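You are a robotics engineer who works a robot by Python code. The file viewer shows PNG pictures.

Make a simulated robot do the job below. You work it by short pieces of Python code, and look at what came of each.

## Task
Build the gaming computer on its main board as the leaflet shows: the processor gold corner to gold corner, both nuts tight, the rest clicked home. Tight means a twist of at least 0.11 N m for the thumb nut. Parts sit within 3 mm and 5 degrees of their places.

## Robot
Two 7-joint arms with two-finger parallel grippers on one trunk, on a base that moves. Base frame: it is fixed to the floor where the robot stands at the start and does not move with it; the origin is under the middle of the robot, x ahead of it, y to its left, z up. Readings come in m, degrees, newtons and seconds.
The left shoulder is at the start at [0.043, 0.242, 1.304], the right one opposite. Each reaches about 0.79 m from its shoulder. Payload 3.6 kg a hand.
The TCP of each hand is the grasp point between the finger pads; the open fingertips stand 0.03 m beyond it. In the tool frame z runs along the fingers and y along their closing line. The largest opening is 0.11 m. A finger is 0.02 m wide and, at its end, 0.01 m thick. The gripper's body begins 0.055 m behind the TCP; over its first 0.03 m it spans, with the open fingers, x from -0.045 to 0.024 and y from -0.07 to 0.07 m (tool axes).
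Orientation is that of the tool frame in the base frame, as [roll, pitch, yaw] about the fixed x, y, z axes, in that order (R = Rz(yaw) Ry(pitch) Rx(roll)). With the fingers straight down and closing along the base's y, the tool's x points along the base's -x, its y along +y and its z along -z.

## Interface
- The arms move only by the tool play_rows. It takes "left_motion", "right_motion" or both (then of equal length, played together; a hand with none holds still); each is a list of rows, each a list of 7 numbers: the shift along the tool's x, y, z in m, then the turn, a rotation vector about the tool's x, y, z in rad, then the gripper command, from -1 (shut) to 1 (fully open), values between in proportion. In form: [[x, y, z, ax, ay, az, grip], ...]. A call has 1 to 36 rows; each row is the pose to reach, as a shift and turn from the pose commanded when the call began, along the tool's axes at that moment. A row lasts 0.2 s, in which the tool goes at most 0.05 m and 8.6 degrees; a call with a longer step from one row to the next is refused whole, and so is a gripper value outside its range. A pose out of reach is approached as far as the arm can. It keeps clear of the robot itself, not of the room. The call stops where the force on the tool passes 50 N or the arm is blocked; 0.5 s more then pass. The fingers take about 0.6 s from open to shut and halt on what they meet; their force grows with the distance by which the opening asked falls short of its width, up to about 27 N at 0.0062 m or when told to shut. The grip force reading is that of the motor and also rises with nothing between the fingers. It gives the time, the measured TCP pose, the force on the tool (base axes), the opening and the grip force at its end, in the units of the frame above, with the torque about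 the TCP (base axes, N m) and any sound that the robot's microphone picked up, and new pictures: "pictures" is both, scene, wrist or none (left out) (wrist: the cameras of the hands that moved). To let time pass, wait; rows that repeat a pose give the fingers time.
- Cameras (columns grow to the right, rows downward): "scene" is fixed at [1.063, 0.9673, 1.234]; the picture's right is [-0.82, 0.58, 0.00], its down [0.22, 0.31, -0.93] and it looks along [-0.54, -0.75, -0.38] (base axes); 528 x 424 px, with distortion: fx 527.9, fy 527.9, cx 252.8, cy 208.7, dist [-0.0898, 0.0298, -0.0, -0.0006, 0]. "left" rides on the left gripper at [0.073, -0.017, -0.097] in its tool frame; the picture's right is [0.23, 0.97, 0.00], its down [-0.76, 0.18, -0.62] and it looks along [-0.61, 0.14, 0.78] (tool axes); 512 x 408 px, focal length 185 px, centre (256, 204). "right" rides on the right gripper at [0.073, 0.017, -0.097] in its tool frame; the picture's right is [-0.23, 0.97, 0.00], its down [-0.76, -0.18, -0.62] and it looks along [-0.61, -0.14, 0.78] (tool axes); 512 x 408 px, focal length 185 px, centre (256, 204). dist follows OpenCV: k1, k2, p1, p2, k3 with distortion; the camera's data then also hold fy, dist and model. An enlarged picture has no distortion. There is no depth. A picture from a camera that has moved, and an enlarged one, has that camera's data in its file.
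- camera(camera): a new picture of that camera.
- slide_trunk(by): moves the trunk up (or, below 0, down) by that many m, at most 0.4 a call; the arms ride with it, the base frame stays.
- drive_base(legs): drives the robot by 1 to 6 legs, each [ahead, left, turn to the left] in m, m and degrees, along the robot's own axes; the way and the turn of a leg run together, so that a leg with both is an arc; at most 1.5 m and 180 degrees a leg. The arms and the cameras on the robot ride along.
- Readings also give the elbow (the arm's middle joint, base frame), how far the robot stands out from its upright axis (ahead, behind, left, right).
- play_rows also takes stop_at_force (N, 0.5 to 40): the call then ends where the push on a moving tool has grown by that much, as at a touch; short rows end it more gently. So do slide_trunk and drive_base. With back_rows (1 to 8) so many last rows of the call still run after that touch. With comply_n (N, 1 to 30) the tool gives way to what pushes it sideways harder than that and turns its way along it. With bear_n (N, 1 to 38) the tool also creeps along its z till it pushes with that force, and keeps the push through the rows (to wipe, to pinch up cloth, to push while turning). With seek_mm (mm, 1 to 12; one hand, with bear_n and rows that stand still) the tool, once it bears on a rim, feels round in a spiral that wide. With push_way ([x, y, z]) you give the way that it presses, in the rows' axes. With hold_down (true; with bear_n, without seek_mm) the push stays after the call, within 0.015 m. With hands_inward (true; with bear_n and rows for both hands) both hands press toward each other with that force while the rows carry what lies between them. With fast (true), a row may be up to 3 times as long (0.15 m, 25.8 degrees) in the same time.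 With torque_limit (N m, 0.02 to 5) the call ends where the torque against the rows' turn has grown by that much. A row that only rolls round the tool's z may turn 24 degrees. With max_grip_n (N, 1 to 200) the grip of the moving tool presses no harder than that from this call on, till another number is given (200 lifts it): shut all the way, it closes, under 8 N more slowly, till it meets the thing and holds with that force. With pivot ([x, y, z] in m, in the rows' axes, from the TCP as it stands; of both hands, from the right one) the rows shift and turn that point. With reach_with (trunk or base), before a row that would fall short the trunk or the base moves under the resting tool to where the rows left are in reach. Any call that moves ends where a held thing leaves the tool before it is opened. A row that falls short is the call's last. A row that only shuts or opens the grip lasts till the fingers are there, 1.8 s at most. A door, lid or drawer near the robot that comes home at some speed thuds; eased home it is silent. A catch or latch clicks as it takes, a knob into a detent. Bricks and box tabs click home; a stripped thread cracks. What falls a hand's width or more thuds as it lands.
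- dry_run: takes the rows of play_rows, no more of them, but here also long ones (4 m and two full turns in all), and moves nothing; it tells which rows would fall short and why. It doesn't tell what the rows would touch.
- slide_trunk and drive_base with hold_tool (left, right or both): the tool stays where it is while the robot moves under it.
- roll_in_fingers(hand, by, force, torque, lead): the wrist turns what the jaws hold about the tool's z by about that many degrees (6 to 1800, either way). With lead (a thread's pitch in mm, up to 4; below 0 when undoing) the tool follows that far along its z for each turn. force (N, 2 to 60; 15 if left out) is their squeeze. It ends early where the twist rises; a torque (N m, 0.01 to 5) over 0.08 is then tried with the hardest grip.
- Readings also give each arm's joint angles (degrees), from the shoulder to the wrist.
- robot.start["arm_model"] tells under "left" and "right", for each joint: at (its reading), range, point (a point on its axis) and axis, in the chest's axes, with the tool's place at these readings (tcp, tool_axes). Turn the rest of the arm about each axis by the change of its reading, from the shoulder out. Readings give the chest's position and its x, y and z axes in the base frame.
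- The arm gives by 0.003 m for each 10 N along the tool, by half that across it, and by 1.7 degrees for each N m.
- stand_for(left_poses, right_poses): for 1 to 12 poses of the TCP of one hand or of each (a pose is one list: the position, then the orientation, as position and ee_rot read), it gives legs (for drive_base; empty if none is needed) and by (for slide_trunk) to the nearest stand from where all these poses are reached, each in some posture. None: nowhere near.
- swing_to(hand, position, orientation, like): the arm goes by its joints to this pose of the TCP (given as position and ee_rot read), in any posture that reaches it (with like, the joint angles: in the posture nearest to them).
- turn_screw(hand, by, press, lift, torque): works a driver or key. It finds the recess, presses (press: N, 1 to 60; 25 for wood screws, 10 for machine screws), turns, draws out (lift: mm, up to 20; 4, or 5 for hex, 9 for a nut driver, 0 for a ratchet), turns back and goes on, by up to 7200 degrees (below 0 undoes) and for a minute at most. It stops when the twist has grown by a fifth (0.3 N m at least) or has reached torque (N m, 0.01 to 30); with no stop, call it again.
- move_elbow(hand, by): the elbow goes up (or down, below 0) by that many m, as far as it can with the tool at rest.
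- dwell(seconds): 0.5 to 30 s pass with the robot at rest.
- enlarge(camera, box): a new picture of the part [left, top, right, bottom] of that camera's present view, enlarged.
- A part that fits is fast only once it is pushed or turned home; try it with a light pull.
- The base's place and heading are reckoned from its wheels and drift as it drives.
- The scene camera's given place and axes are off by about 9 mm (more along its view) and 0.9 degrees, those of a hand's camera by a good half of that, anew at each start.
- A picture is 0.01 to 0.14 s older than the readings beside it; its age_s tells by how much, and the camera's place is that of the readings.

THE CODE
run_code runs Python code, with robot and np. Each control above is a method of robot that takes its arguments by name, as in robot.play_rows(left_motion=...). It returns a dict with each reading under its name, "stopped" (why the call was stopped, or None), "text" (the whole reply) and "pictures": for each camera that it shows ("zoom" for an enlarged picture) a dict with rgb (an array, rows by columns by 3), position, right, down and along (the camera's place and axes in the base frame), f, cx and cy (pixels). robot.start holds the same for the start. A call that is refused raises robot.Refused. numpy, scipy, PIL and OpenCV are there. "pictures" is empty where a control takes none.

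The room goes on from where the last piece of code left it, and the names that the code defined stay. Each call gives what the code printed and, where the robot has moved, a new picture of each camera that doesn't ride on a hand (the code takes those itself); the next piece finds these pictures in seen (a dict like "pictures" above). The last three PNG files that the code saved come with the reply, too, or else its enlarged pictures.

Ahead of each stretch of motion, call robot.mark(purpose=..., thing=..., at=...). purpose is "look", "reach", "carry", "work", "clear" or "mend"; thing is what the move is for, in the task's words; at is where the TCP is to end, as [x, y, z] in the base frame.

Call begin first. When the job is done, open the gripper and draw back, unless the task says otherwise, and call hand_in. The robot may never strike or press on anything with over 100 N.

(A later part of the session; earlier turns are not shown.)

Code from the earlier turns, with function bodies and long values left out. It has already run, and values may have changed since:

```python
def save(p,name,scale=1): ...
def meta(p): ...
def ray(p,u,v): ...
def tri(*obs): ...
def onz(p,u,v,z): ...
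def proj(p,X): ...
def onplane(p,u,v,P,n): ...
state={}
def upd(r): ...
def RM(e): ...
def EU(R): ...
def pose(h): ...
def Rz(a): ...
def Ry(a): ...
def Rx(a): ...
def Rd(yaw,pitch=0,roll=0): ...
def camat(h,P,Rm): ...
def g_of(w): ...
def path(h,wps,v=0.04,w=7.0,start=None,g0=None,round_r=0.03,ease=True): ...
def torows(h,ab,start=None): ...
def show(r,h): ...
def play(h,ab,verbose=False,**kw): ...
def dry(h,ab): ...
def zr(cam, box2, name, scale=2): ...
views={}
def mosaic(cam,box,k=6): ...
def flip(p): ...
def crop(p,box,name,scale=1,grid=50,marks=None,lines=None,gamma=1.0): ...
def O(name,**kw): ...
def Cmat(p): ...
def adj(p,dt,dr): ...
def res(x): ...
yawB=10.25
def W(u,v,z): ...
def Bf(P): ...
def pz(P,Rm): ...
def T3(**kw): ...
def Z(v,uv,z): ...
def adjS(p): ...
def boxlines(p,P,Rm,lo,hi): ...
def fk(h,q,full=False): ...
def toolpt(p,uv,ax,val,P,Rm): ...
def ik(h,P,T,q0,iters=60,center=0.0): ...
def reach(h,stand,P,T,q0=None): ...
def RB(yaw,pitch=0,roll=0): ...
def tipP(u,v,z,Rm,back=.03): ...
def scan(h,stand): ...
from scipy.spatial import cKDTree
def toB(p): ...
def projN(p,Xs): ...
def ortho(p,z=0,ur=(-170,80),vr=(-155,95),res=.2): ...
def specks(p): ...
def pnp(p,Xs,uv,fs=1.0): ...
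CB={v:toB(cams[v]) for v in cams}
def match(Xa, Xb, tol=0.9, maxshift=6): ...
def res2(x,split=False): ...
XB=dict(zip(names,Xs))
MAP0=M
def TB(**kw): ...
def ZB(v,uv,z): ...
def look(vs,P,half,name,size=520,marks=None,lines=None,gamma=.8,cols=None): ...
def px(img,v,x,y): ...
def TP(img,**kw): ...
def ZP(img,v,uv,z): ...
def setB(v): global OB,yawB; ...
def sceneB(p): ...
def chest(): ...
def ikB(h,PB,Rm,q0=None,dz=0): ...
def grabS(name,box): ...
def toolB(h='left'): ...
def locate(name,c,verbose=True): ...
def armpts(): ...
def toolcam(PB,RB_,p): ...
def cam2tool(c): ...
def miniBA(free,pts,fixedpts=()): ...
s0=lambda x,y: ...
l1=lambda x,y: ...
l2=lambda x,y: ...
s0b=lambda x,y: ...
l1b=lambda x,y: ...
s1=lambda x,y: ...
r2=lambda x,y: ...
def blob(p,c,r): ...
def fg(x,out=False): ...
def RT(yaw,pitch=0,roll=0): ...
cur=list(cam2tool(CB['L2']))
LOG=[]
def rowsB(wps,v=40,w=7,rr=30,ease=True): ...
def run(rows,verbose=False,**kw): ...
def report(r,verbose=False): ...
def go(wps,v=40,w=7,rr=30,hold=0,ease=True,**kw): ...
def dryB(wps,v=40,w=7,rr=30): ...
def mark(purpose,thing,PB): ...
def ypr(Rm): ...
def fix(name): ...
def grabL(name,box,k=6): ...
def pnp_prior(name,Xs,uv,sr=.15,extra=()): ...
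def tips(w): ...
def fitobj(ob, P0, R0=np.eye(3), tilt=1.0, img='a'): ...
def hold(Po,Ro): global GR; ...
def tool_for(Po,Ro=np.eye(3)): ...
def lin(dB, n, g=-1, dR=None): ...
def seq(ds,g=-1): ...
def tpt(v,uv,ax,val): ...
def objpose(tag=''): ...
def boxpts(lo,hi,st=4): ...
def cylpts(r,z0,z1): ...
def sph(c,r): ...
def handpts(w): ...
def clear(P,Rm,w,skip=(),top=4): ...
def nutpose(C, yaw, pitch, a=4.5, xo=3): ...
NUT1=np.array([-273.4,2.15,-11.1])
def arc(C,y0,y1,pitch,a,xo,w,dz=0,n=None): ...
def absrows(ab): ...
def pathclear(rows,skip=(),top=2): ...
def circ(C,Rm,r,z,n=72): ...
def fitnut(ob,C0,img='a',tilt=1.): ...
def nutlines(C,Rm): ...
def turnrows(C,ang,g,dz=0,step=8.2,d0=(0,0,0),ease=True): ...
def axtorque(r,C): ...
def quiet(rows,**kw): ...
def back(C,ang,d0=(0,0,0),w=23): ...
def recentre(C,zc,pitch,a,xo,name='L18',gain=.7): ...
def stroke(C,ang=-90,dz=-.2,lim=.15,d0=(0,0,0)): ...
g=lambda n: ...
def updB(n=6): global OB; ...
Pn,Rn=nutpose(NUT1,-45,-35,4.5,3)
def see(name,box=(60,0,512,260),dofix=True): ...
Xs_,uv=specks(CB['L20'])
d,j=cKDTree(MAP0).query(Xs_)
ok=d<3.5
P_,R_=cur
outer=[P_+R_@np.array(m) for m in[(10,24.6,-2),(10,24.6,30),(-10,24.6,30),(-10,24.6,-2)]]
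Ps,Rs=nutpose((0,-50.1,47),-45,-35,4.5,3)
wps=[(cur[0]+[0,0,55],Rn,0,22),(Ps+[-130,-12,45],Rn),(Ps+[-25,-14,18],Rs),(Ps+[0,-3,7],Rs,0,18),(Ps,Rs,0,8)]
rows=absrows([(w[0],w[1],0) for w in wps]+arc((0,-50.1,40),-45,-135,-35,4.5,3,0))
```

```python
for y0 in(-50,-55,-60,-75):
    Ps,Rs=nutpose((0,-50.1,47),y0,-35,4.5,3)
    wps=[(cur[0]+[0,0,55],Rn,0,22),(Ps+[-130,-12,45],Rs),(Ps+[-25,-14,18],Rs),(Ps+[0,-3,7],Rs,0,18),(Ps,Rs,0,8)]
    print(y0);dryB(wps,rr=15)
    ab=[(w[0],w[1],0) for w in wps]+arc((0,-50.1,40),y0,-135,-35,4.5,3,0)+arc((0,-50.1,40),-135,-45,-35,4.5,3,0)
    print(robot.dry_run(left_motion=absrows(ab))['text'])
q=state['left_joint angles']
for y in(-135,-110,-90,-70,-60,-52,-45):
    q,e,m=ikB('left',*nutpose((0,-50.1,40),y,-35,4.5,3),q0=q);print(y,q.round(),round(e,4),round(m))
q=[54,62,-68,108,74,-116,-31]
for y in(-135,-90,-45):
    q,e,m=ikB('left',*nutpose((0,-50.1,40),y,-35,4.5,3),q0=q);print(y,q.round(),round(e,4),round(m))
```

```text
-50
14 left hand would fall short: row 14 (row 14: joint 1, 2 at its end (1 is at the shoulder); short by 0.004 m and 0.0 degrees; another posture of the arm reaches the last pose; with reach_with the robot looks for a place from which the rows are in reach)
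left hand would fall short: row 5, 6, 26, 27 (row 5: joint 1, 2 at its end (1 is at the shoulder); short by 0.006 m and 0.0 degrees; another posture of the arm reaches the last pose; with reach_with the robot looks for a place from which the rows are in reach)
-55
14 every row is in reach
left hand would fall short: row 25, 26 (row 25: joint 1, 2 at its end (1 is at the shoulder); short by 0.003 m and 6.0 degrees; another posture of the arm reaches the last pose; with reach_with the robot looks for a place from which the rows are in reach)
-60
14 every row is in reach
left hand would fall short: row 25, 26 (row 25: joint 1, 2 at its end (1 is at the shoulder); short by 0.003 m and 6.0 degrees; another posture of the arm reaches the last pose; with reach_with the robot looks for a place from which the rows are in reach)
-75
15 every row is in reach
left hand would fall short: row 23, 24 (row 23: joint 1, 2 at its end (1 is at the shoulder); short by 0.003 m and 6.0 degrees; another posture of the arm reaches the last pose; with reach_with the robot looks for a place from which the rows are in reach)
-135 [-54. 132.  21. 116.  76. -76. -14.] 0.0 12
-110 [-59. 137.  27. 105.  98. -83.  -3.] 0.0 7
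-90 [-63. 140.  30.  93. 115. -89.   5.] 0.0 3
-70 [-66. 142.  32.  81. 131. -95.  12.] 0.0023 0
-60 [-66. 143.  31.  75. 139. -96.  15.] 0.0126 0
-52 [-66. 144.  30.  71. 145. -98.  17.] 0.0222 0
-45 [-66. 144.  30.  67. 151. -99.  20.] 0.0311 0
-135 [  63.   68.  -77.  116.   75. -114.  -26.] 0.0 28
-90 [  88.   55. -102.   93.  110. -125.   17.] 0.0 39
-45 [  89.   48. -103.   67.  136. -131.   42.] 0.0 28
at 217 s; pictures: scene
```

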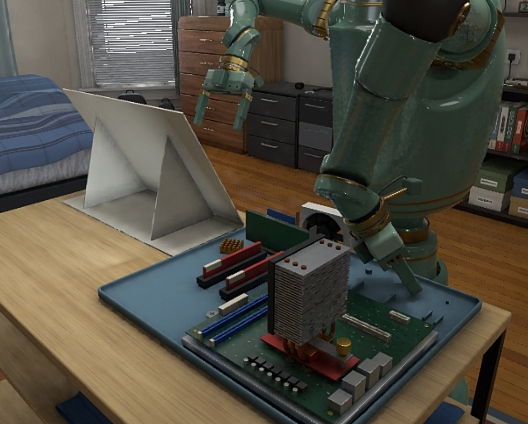

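```python
def fkB(q):
    Cp,Ca=chest();P,T,pts,axs=fk('left',q,True);M=Rz(-yawB)@Ca
    return Bf(Cp+Ca@P),M@T,np.array([Bf(Cp+Ca@x) for x in pts])
WR=lambda Rm:Rz(yawB)@Rm
def ikBB(P,Rm,q0): return ikB('left',P,WR(Rm),q0=q0)
P1=cur[0]+[0,0,90]
qa,e,m=ikBB(P1,Rn,state['left_joint angles']);print(qa.round(),e,m)
for P2,R2_ in[((-110,-75,130),RT(-45,-35)),((-120,-70,150),RT(-75,-35)),((-150,-40,150),RT(-90,-30))]:
    qb,e,m=ikBB(P2,R2_,[88,55,-102,93,110,-125,17]);print('to',qb.round(),round(e,4),round(m))
    for f_ in np.linspace(0,1,7):
        P,Rm,pts=fkB(qa+(qb-qa)*f_);print('  ',P.round(),ypr(Rm).round(),'elbow',pts[3].round(),clear(P,Rm,17,top=1))
q=[54,62,-68,108,74,-116,-31]
for y in(-135,-90,-45):
    q,e,m=ikBB(*nutpose((0,-50.1,40),y,-35,4.5,3),q);print(y,q.round(),round(e,4),round(m))
```

```text
[-39. 122.  10. 138. 127. -84.  65.] 1.0202911944117548e-06 5.801129065479955
to [ 108.   61. -116.  104.  152. -128.   73.] 0.0 12
   [-261.  -10.   99.] [-45. -35.   0.] elbow [-168.  119.  457.] [(75.5, 'body', 'fanT')]
   [-229.   29.  108.] [-28. -32.  -3.] elbow [-217.  182.  454.] [(95.8, 'tips', 'board')]
   [-222.   38.   98.] [-21. -32.   2.] elbow [-248.  220.  412.] [(84.3, 'tips', 'board')]
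   [-215.   13.   80.] [-25. -34.  11.] elbow [-247.  223.  357.] [(55.1, 'wrist', 'frN')]
   [-198.  -27.   73.] [-34. -35.  16.] elbow [-216.  195.  321.] [(34.4, 'flange', 'frN')]
   [-164.  -62.   87.] [-43. -35.  13.] elbow [-173.  148.  327.] [(25.2, 'body', 'frN')]
   [-110.  -75.  130.] [-45. -35.   0.] elbow [-142.   99.  379.] [(43.5, 'body', 'frN')]
to [ 117.   58. -124.  117.  144. -131.   58.] 0.0 20
   [-261.  -10.   99.] [-45. -35.   0.] elbow [-168.  119.  457.] [(75.5, 'body', 'fanT')]
   [-237.   30.  110.] [-33. -32.  -1.] elbow [-220.  184.  454.] [(100.4, 'tips', 'board')]
   [-236.   32.   99.] [-33. -31.   7.] elbow [-250.  222.  408.] [(90.2, 'tips', 'floor')]
   [-233.    1.   83.] [-42. -30.  16.] elbow [-245.  221.  352.] [(72.2, 'tips', 'floor')]
   [-217.  -40.   80.] [-57. -28.  20.] elbow [-209.  188.  322.] [(60.5, 'body', 'frN')]
   [-180.  -68.   99.] [-70. -28.  15.] elbow [-165.  138.  340.] [(64.2, 'tips', 'board')]
   [-120.  -70.  150.] [-75. -35.  -0.] elbow [-141.   92.  406.] [(59.1, 'shank', 'frN')]
to [ 114.   70. -118.  132.  136. -135.   52.] 0.0 12
   [-261.  -10.   99.] [-45. -35.   0.] elbow [-168.  119.  457.] [(75.5, 'body', 'fanT')]
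   [-241.   32.  117.] [-38. -32.  -2.] elbow [-218.  179.  463.] [(107.1, 'tips', 'board')]
   [-241.   42.  114.] [-40. -30.   3.] elbow [-252.  218.  429.] [(103.4, 'tips', 'rimL')]
   [-240.   25.  104.] [-49. -27.  10.] elbow [-258.  229.  381.] [(93.7, 'tips', 'floor')]
   [-227.   -6.  100.] [-64. -24.  13.] elbow [-234.  213.  345.] [(80.8, 'tips', 'board')]
   [-197.  -32.  113.] [-79. -24.  10.] elbow [-198.  180.  345.] [(80.2, 'body', 'frN')]
   [-150.  -40.  150.] [-90. -30.   0.] elbow [-169.  145.  386.] [(78.5, 'shank', 'frN')]
-135 [  71.   65.  -85.  113.   83. -119.  -13.] 0.0 31
-90 [  90.   53. -104.   88.  116. -126.   23.] 0.0 38
-45 [  88.   47. -101.   62.  141. -132.   48.] 0.0 23
at 217 s; pictures: none, as the robot has not moved
```

```python
r=run([[0,0,0,0,0,0,-1]]*2)
if .015<r['left_gripper_width']<.019:
    GR=(cur[1].T@(NUT1-cur[0]),cur[1].T);GR[0][1]=0;print(GR[0])
    Ps,Rs=tool_for((0,-50.1,47));mark('carry','second thumb nut',Ps-[0,0,5])
    wps=[(cur[0]+[0,0,30],Rn,0,15),(cur[0]+[5,0,90],Rn,0,30)];dryB(wps)
    r=go(wps)
    P2,R2_=np.array([-135,-62,140.]),RT(-55,-35)
    qb,e,m=ikBB(P2,R2_,[88,55,-102,93,110,-125,17]);print(qb.round(),e,m)
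    r=upd(robot.swing_to(hand='left',position=[float(x) for x in W(*P2)],orientation=[float(x) for x in EU(WR(R2_))],like=[float(x) for x in qb]))
    cur[:]=toolB();report(r)
    see('L21',(0,0,512,290));save(CB['L21'],'a.png',.4)
    wps=[(Ps+[-30,-16,26],Rs),(Ps+[0,-3,8],Rs,0,18),(Ps,Rs,0,8)];pathclear(rowsB(wps,rr=15));dryB(wps,rr=15)
    ab=[(w[0],w[1],0) for w in wps]+arc((0,-50.1,40),-45,-135,-35,4.5,3,0)+arc((0,-50.1,40),-135,-45,-35,4.5,3,0)
    print(robot.dry_run(left_motion=absrows(ab))['text'])
```

```text
t 217.7 stopped: None | read [-259.3   -9.7    8.8] est [-261.3   -9.9    8.6] F [-0.2  0.   0.1] T [0.01 0.03 0.02] w 0.0165 gf 27.0 q [-61.0, 134.4, 11.1, 127.1, 113.4, -59.6, 58.7] elbow [-125.   44.  414.]
[ 2.7132  0.     25.9096]
7 every row is in reach
t 219.5 stopped: None | read [-255.3   -7.7   99.9] est [-256.3   -9.9   98.6] F [0.3 0.  0.5] T [-0.   -0.01  0.01] w 0.0165 gf 27.1 q [-36.8, 133.4, 2.6, 136.9, 127.1, -68.7, 54.8] elbow [-160.   73.  494.]
[ 112.   63. -120.  114.  150. -130.   71.] 1.47467077968577e-06 14.240777986405789
t 224.2 stopped: None | read [-135.7  -62.   139.4] est [-135.7  -62.   139.4] F [ 0.4 -0.6 -0.3] T [-0.03 -0.    0.04] w 0.0165 gf 26.6 q [111.3, 62.7, -118.9, 113.7, 149.6, -130.0, 71.4] elbow [-149.  110.  384.]
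L21 specks 39 median err 0.11 spread [153. 179.]
seen [-135.76  -62.36  139.74] [-55.53 -35.14   0.08] est was [-135.74  -62.01  139.38] [-55.04 -35.3    0.1 ]
clearance [(3.4, 'tips', 'frB', 8), (4.5, 'tips', 'frB', 7), (8.8, 'tips', 'frB', 6), (10.2, 'body', 'frF', 5)]
9 every row is in reach
every row is in reach
at 224 s; pictures: scene, a.png
```

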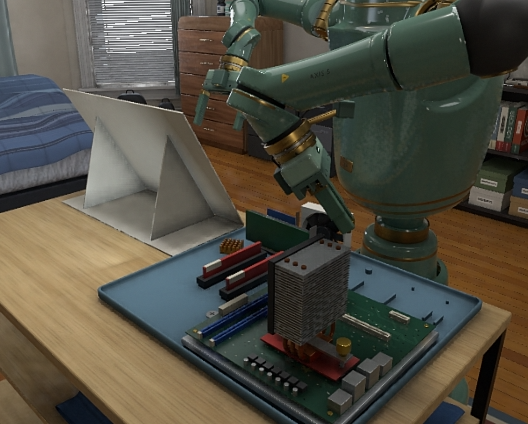

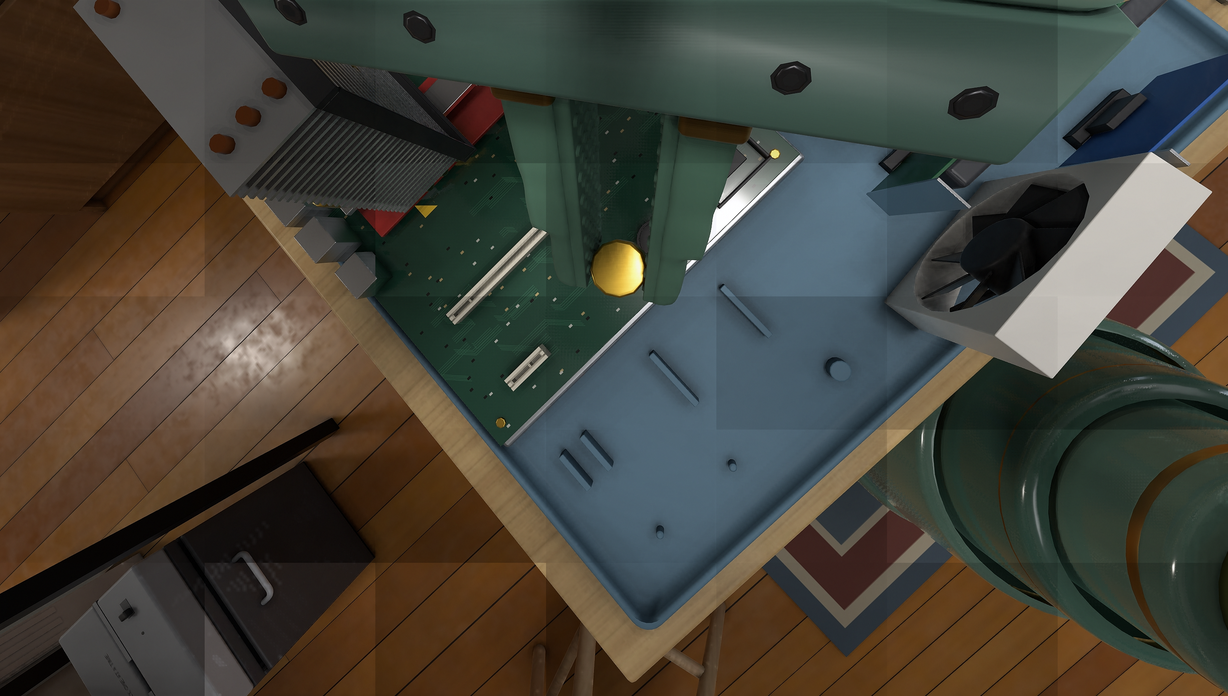

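```python
Cn,_=objpose();grabS('S9',[305,190,393,260])
views['R4']=flip(mosaic('right',[330,40,512,260]));c=toB(views['R4']);c=adj(c,CB['R2']['position']-toB(views['R2'])['position']*0-CB['R2']['position'],np.zeros(3));CB['R4']=c
look(['L21','S9'],Cn,20,'a.png',size=700,gamma=.6,lines=nutlines(Cn,np.eye(3)))
save(views['R4'],'b.png')
```

```text
object [-145.49  -48.25  120.12] [  0.07   0.14 -10.49]
L21 origin [1393, 512] scale 2.229
S9 origin [172, 121] scale 4.192
at 224 s; pictures: a.png, b.png
```

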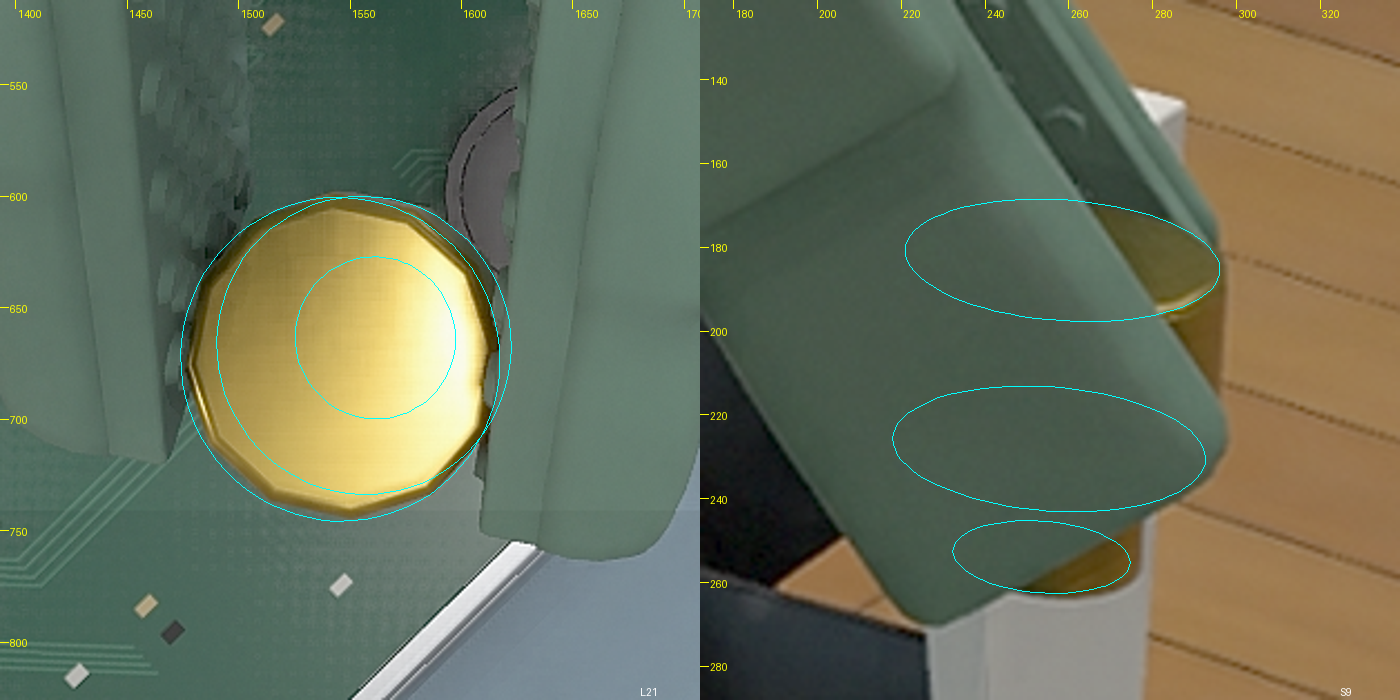

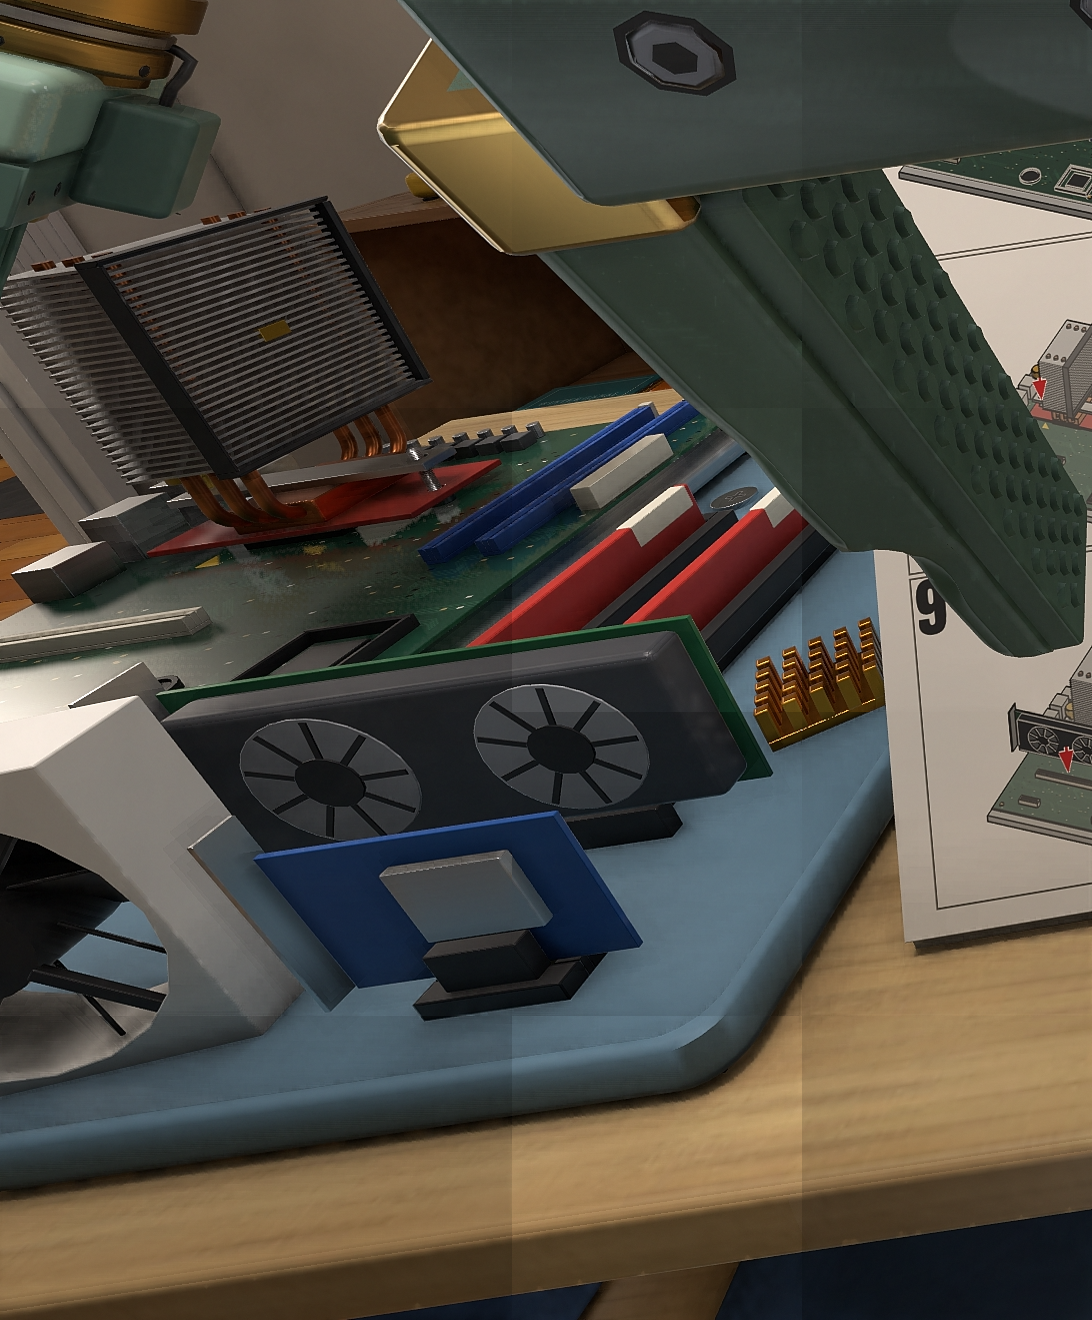

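```python
Cn,Rm_=fitnut([('L21',8.75,5.6,[(188,362),(209,279),(211,443),(270,500),(350,517),(432,494),(338,198),(420,215)]),('S9',8.75,5.6,[(1224,268),(1160,218),(1105,207),(1180,316)]),('S9',5,-12.8,[(1060,599),(1105,595),(1139,568)])],Cn,tilt=.7)
hold(Cn,Rz(10.5)@Rm_@np.eye(3)@Rz(-10.5))
Rs=RT(-45,-35);GR=(GR[0],(Rz(10.53)@cur[1]).T)
Ps,Rs=tool_for((0,-50.1,46.5));print(Ps,ypr(Rs))
wps=[(Ps+[-30,-16,26],Rs),(Ps+[0,-3,8],Rs,0,18),(Ps+[0,-.6,0],Rs,0,8)];pathclear(rowsB(wps,rr=15))
r=go(wps,rr=15)
see('L22',(0,0,512,290));Cn,_=objpose()
views['R4']=flip(mosaic('right',[370,110,512,250]));CB['R4']=toB(views['R4'])
save(CB['L22'],'a.png',.4);save(views['R4'],'b.png')
```

```text
nut [-145.76  -48.36  119.68] tilt [0.51 1.2 ] res [ 0.1  0.3 -0.3 -0.3  1.1  0.1 -0.2 -1.1 -1.6 -1.3 -0.7 -0.7 -0.2 -0.8
 -1.   0.7  1.7]
in hand [ 2.52 -0.29 26.31]
[ 12.3929 -62.0313  66.5628] [-45.   -35.14   0.08]
clearance [(3.8, 'tips', 'frB', 8), (4.7, 'tips', 'frB', 7), (8.8, 'tips', 'frB', 6), (10.3, 'body', 'frF', 5)]
t 226.3 stopped: None | read [ 14.  -61.4  68.2] est [ 12.4 -62.6  66.6] F [ 0.2 -0.1 -0.5] T [ 0.05  0.01 -0.01] w 0.0165 gf 27.1 q [93.7, 46.4, -111.3, 61.8, 143.6, -126.4, 44.3] elbow [-119.   28.  330.]
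L22 specks 28 median err 0.28 spread [204. 160.]
seen [ 13.61 -62.96  66.84] [-45.39 -35.03   0.13] est was [ 12.39 -62.63  66.56] [-45.   -35.14   0.08]
 object [  1.31 -50.99  46.74] [-0.11 -0.05 -0.36]
at 226 s; pictures: scene, a.png, b.png
```

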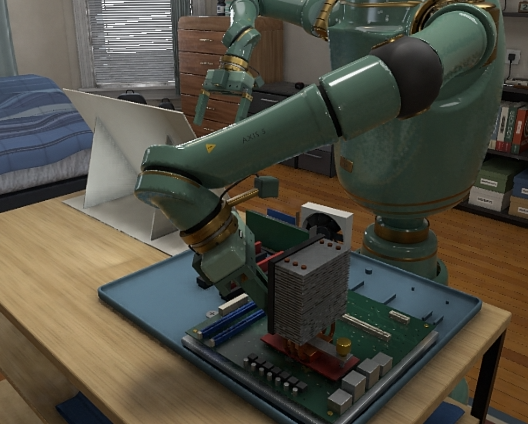

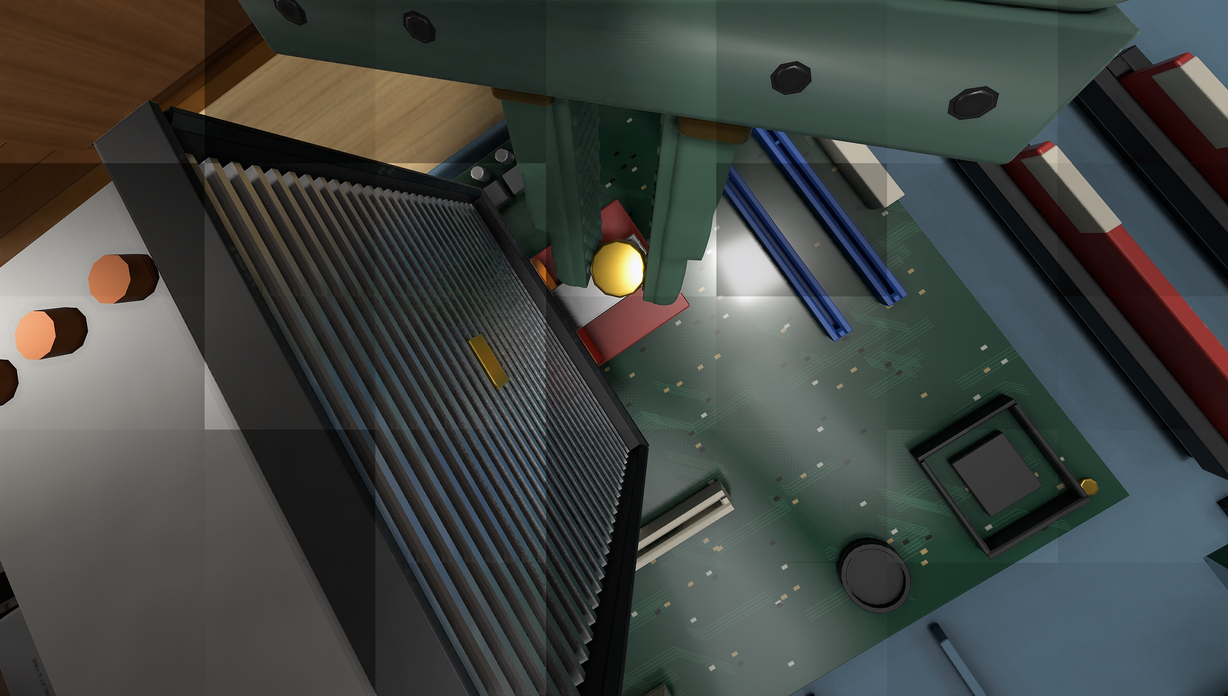

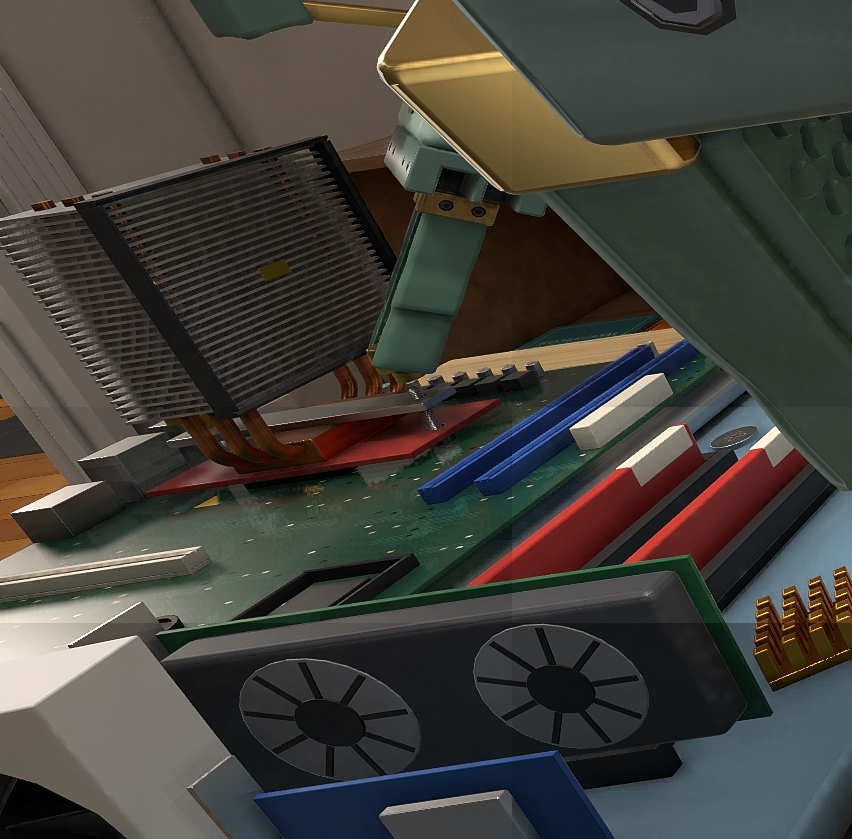

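```python
CR=(-.05,-50.15)
e=np.array([CR[0],CR[1],43.8])-Cn
r=run(seq([e*[.5,.5,.3],e*[.85,.85,.7],e*[.85,.85,1],e*[.85,.85,1]]))
see('L22');Cn,_=objpose()
e=np.array([CR[0],CR[1],0])-Cn
if np.hypot(*e[:2])<.7:
    H=Cn[2]-40.3
    r=run(seq([(.6*e[0],.6*e[1],-H*f_) for f_ in(.2,.45,.7,1,1,1)]))
    see('L22');Cn,_=objpose()
    views['R4']=flip(mosaic('right',[400,150,485,218]));CB['R4']=toB(views['R4'])
    look(['L22'],[0,-50,40],25,'a.png',size=600,gamma=.6,lines=nutlines(Cn,np.eye(3)));save(views['R4'],'b.png',2)
```

```text
t 227.2 stopped: None | read [ 12.4 -61.6  64.6] est [ 12.5 -62.2  63.9] F [ 0.1  0.5 -0.2] T [-0.02 -0.03  0.01] w 0.0165 gf 26.8 q [93.4, 46.6, -111.3, 62.1, 143.5, -125.9, 44.7] elbow [-118.   30.  327.]
L22 specks 30 median err 0.28 spread [204. 174.]
seen [ 11.46 -62.61  64.05] [-44.9  -35.08   0.13] est was [ 12.45 -62.25  63.9 ] [-45.39 -35.03   0.13]
 object [ -0.95 -50.73  43.96] [-0.08 -0.02  0.13]
at 227 s; pictures: scene, 1808_zoom.png, 1809_zoom.png, 1810_zoom.png
```

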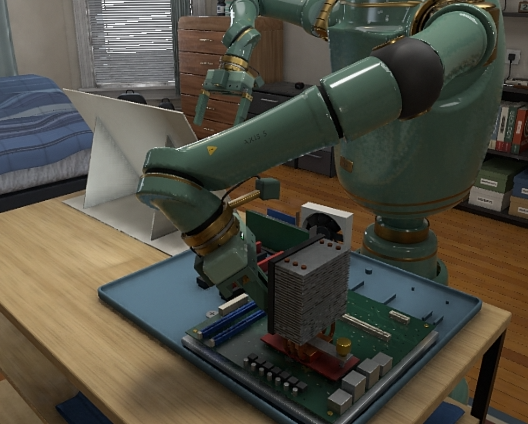

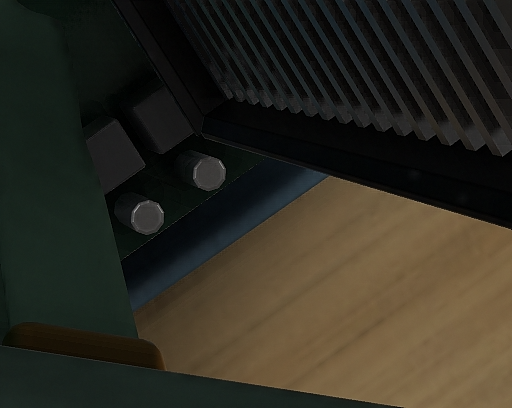

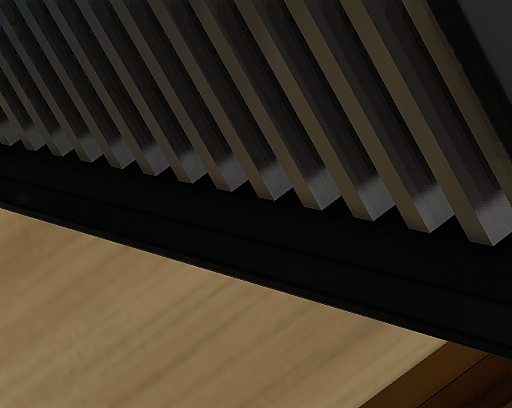

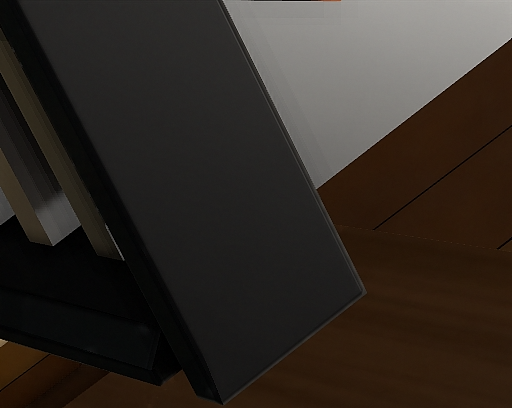

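```python
r=run(seq([(.55,.45,-.3),(.55,.45,-.8),(.55,.45,-.8)]))
see('L22');Cn,_=objpose()
e=np.array([CR[0],CR[1],0])-Cn
if np.hypot(*e[:2])<.75:
    H=Cn[2]-40.3
    r=run(seq([(.6*e[0],.6*e[1],-H*f_) for f_ in(.2,.45,.7,1,1,1)]))
    see('L22');Cn,_=objpose()
views['R4']=flip(mosaic('right',[400,150,485,218]));CB['R4']=toB(views['R4'])
look(['L22'],[0,-50,40],25,'a.png',size=600,gamma=.6,lines=nutlines(Cn,np.eye(3)));save(views['R4'],'b.png',2)
```

```text
t 228.0 stopped: None | read [ 13.3 -59.7  62.7] est [ 12.  -62.2  63.2] F [-0.3 -0.4 -1. ] T [-0.    0.04  0.  ] w 0.0165 gf 26.6 q [93.3, 46.6, -111.2, 61.8, 143.3, -125.8, 44.3] elbow [-118.   30.  327.]
L22 specks 29 median err 0.30 spread [204. 160.]
seen [ 12.43 -61.45  63.58] [-44.87 -35.03   0.1 ] est was [ 12.01 -62.16  63.25] [-44.9  -35.08   0.13]
 object [  0.03 -49.58  43.49] [-0.09 -0.06  0.14]
t 229.3 stopped: None | read [ 12.  -60.8  61.7] est [ 12.4 -61.8  60.4] F [-0.8  1.1  5.1] T [0.01 0.08 0.04] w 0.0165 gf 26.7 q [92.8, 46.3, -111.1, 61.3, 143.2, -125.7, 44.1] elbow [-119.   27.  325.]
L22 specks 29 median err 0.30 spread [204. 160.]
seen [ 11.92 -62.06  61.48] [-44.93 -35.14   0.18] est was [ 12.38 -61.79  60.4 ] [-44.87 -35.03   0.1 ]
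 object [ -0.52 -50.18  41.42] [-0.06  0.06  0.13]
L22 origin [1356, 293] scale 1.546
at 229 s; pictures: scene, a.png, b.png
```

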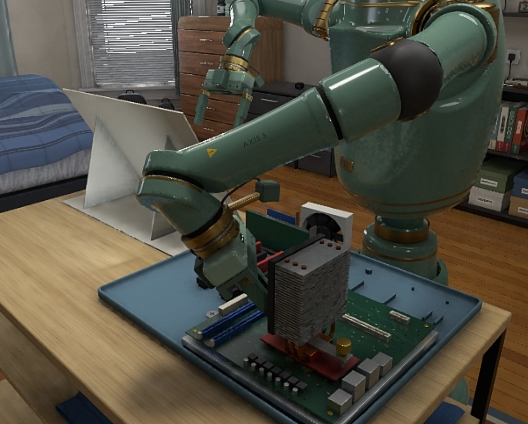

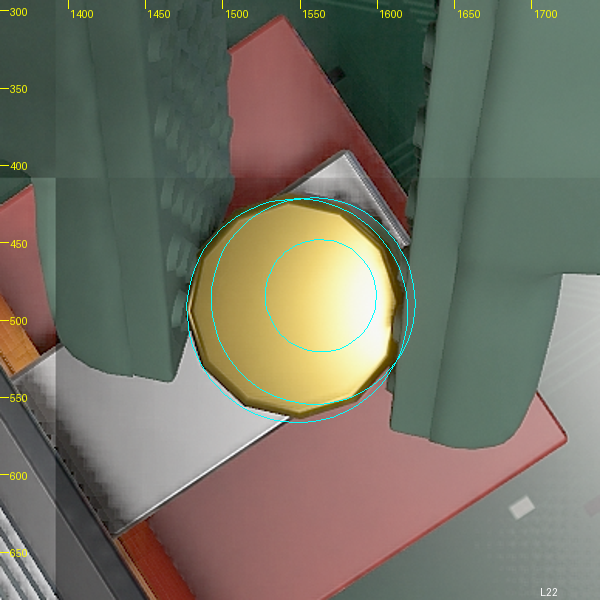

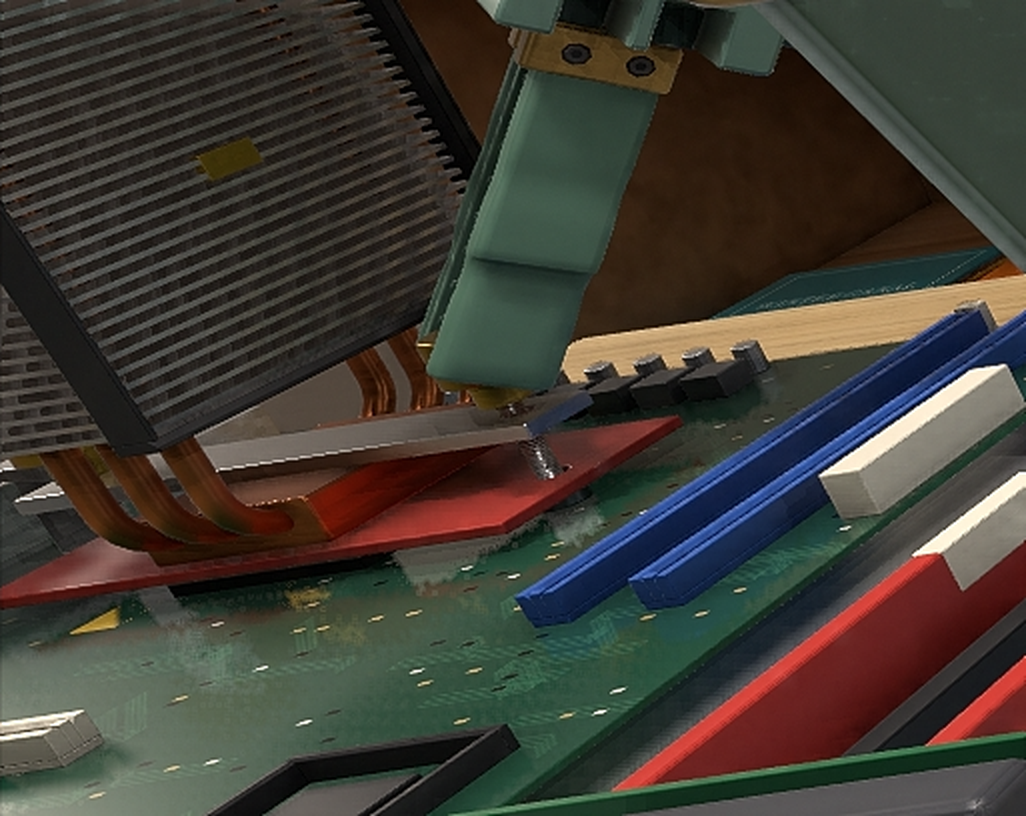

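```python
mark('work','second thumb nut',cur[0])
rows=turnrows((-.3,-50.15),-90,-1,dz=-.1);pathclear(rows)
r=run(rows,torque_limit=.16);print('axis torque',axtorque(r,CR))
see('L23');Cn,_=objpose()
views['R4']=flip(mosaic('right',[400,150,485,218]));save(views['R4'],'b.png',2)
look(['L23'],[0,-50,40],25,'a.png',size=600,gamma=.6,lines=nutlines((CR[0],CR[1],Cn[2]),np.eye(3)))
```

```text
clearance [(4.2, 'tips', 'frB', 11), (4.5, 'tips', 'frB', 0), (4.7, 'tips', 'frB', 10), (5.9, 'tips', 'frB', 1)]
t 232.0 stopped: None | read [-10.7 -61.   61.2] est [-12.2 -62.4  61.4] F [1.6 1.4 3.7] T [-0.   -0.23  0.01] w 0.0165 gf 27.0 q [87.1, 64.3, -104.7, 112.4, 83.9, -112.4, -10.8] elbow [-154.  118.  321.]
axis torque 0.011737751450404092
L23 specks 16 median err 0.17 spread [187. 132.]
seen [-12.33 -62.35  61.2 ] [-134.61  -35.67   -0.26] est was [-12.21 -62.37  61.38] [-134.93  -35.14    0.18]
 object [ -0.24 -49.85  41.29] [  0.59  -0.3  -89.8 ]
L23 origin [1357, 295] scale 1.546
at 232 s; pictures: scene, b.png, a.png
```

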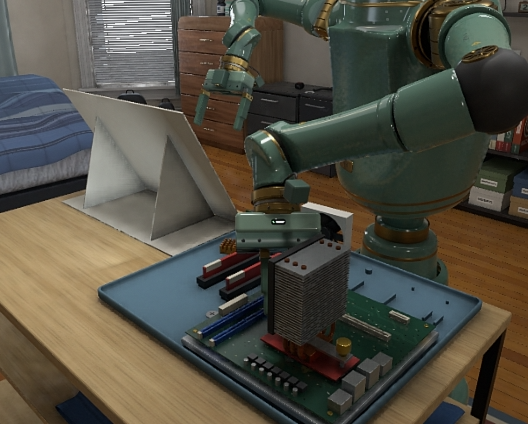

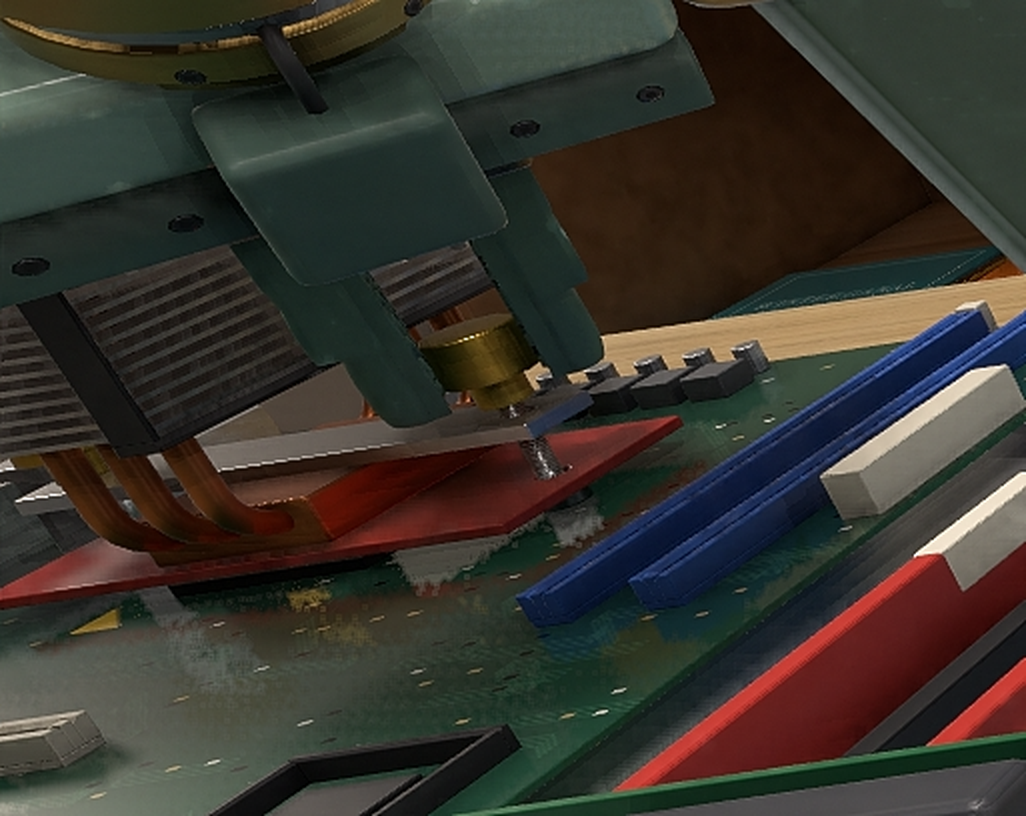

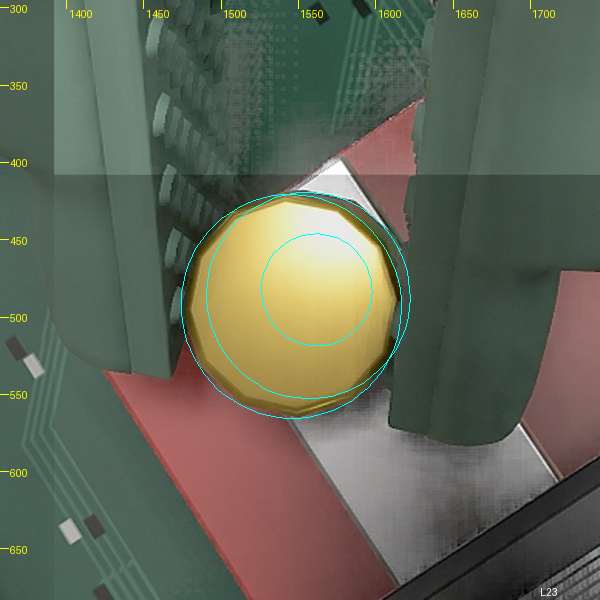

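```python
cur[0][2]-=1.1;zc=41.2;d0=(0,0,1.0)
for k in range(7):
    rb=back(CR,90,d0,w=22.5);d0=(0,0,0)
    if rb['stopped']: break
    e=recentre(CR,zc,-35,3.9,3,gain=.55)
    r=stroke(CR,d0=e,lim=.2);zc-=.2
    if r['stopped'] or axtorque(r,CR)>.1: break
views['R4']=flip(mosaic('right',[400,150,485,218]));save(views['R4'],'b.png',2);print(zc)
```

```text
hand off by [-0.06  0.44  0.73] [-45.14 -35.87   0.49]
t 239.0 w 0.0163 0.0163 F0 [-1.9  0.5  0.7] F [ 1.9 -1.7  0.9] axis T -0.005 yaw [-134.64  -36.2     0.2 ] z 60.7 None
   hand off by [ 0.71  0.44 -0.5 ] [-45.03 -36.01   0.3 ]
t 245.6 w 0.0166 0.0166 F0 [ 0.2 -2.5  0.4] F [ 4.4  0.2 -0.3] axis T 0.003 yaw [-134.54  -36.2    -0.  ] z 59.3 None
   hand off by [-1.06  0.3  -0.55] [-45.39 -36.13   0.58]
t 252.9 w 0.0165 0.0165 F0 [-1.6 -0.4  0. ] F [0.6 2.  0. ] axis T 0.022 yaw [-134.64  -36.5     0.  ] z 59.0 None
   hand off by [0.3  0.53 1.11] [-45.22 -36.06   0.28]
t 259.6 w 0.0165 0.0165 F0 [-0.7  0.2  2. ] F [0.1 2.6 0.9] axis T 0.038 yaw [-134.54  -36.2    -0.2 ] z 61.7 None
   hand off by [-0.5  -0.45  0.4 ] [-44.94 -35.97   0.32]
t 266.2 w 0.0165 0.0165 F0 [-0.  -0.1  0. ] F [-3.1  3.3  1.4] axis T -0.020 yaw [-134.74  -36.1     0.1 ] z 60.2 None
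   hand off by [ 0.72 -1.09  0.1 ] [-45.07 -35.78   0.3 ]
t 272.7 w 0.0166 0.0166 F0 [ 1.3 -1.4  1.3] F [-0.6  0.4  2. ] axis T 0.007 yaw [-134.64  -36.      0.1 ] z 59.2 None
   hand off by [ 0.07 -0.64 -0.25] [-45.03 -35.81   0.38]
t 279.3 w 0.0166 0.0166 F0 [ 1.1 -1.4 -0.7] F [ 1.3 -2.9 -0.4] axis T 0.022 yaw [-134.54  -35.8     0.1 ] z 61.5 None
39.79999999999998
at 279 s; pictures: scene, b.png
```

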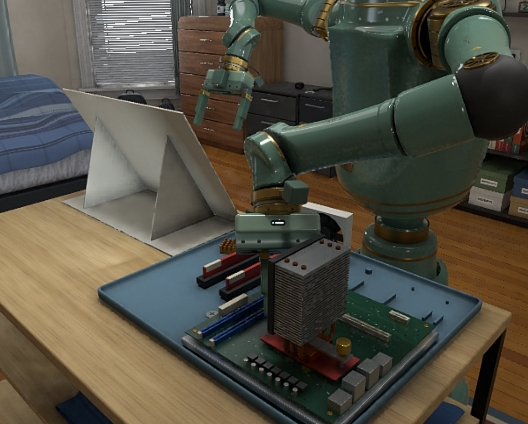

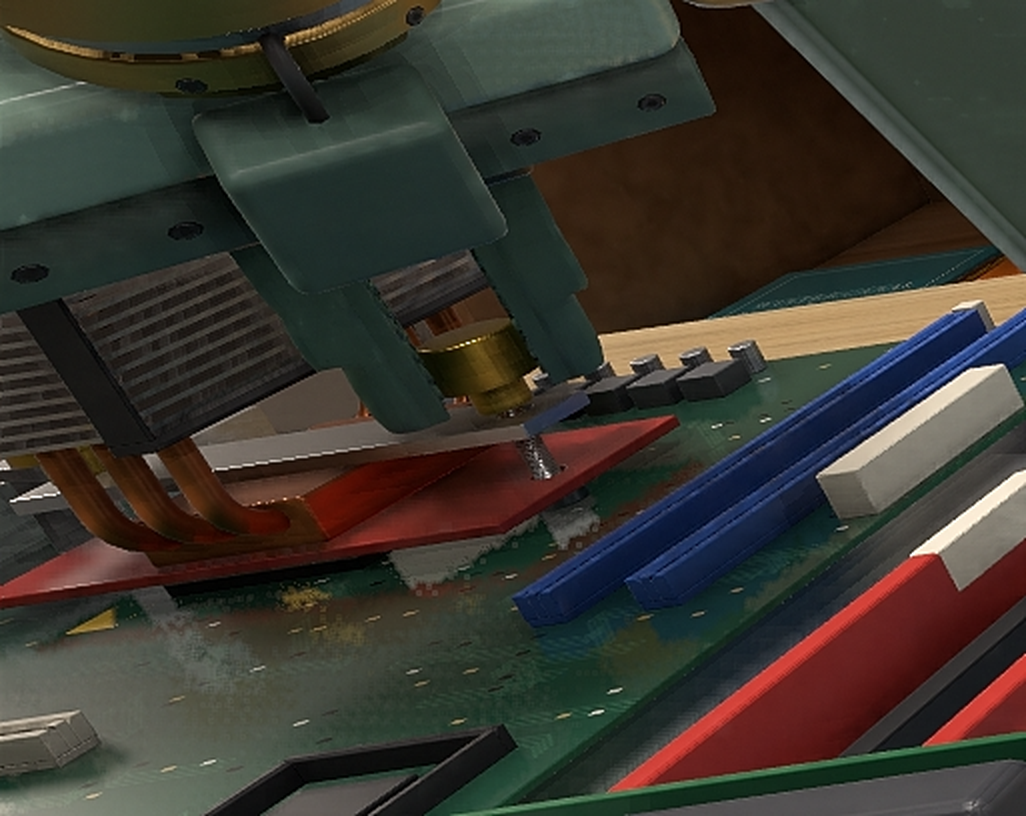

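```python
for k in range(12):
    rb=back(CR,90,(0,0,0),w=22.5)
    if rb['stopped']: break
    e=recentre(CR,zc,-35,3.9,3,gain=.35)
    r=stroke(CR,d0=e,lim=.25);zc-=.2
    if r['stopped'] or axtorque(r,CR)>.075: break
views['R4']=flip(mosaic('right',[400,150,485,218]));save(views['R4'],'b.png',2);print(zc)
```

```text
hand off by [0.5  0.36 0.16] [-45.02 -35.92   0.45]
t 286.6 w 0.0166 0.0166 F0 [ 0.8 -0.7  0.5] F [ 0.9 -1.4  1.2] axis T 0.018 yaw [-134.44  -35.9    -0.1 ] z 59.2 None
   hand off by [0.23 0.49 0.28] [-45.15 -36.01   0.49]
t 293.2 w 0.0163 0.0166 F0 [ 1.2 -1.4 -0.2] F [2.5 1.1 0.7] axis T 0.019 yaw [-134.94  -36.3     0.1 ] z 59.1 None
   hand off by [ 0.11 -0.13  0.92] [-45.27 -35.8    0.51]
t 299.6 w 0.0167 0.0167 F0 [ 1.2 -0.8  1.2] F [2.4 1.1 3. ] axis T 0.017 yaw [-134.64  -36.5     0.3 ] z 60.6 None
   hand off by [-1.33 -0.08 -0.17] [-45.21 -36.12   0.45]
t 306.1 w 0.0166 0.0166 F0 [-0.5  0.2  1.4] F [ 2.8  0.9 -0.2] axis T 0.024 yaw [-134.44  -36.1    -0.2 ] z 58.1 None
   hand off by [ 0.58  0.38 -0.06] [-45.11 -35.73   0.31]
t 312.7 w 0.0168 0.0168 F0 [-0.8 -2.6  1.2] F [-1.4 -1.5  1.3] axis T 0.021 yaw [-134.64  -36.      0.3 ] z 58.7 None
   hand off by [ 0.5  -0.31 -0.  ] [-45.19 -36.02   0.53]
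t 319.5 w 0.0167 0.0167 F0 [ 0.7 -1.4  0.5] F [-0.4 -0.7  0.3] axis T -0.026 yaw [-134.44  -36.     -0.  ] z 58.2 None
   hand off by [-0.64  1.28 -0.46] [-45.17 -36.07   0.35]
t 327.1 w 0.0164 0.0164 F0 [-2.2 -0.8  0.7] F [ 3.5  2.7 -0.5] axis T 0.041 yaw [-134.54  -36.4    -0.1 ] z 56.9 None
   hand off by [-0.38  1.03 -0.27] [-45.44 -36.01   0.46]
t 334.1 w 0.0165 0.0165 F0 [-1.8 -0.3  1.4] F [ 2.7  0.7 -0.6] axis T 0.114 yaw [-134.24  -36.4     0.1 ] z 57.0 None
38.19999999999996
at 334 s; pictures: scene, b.png
```

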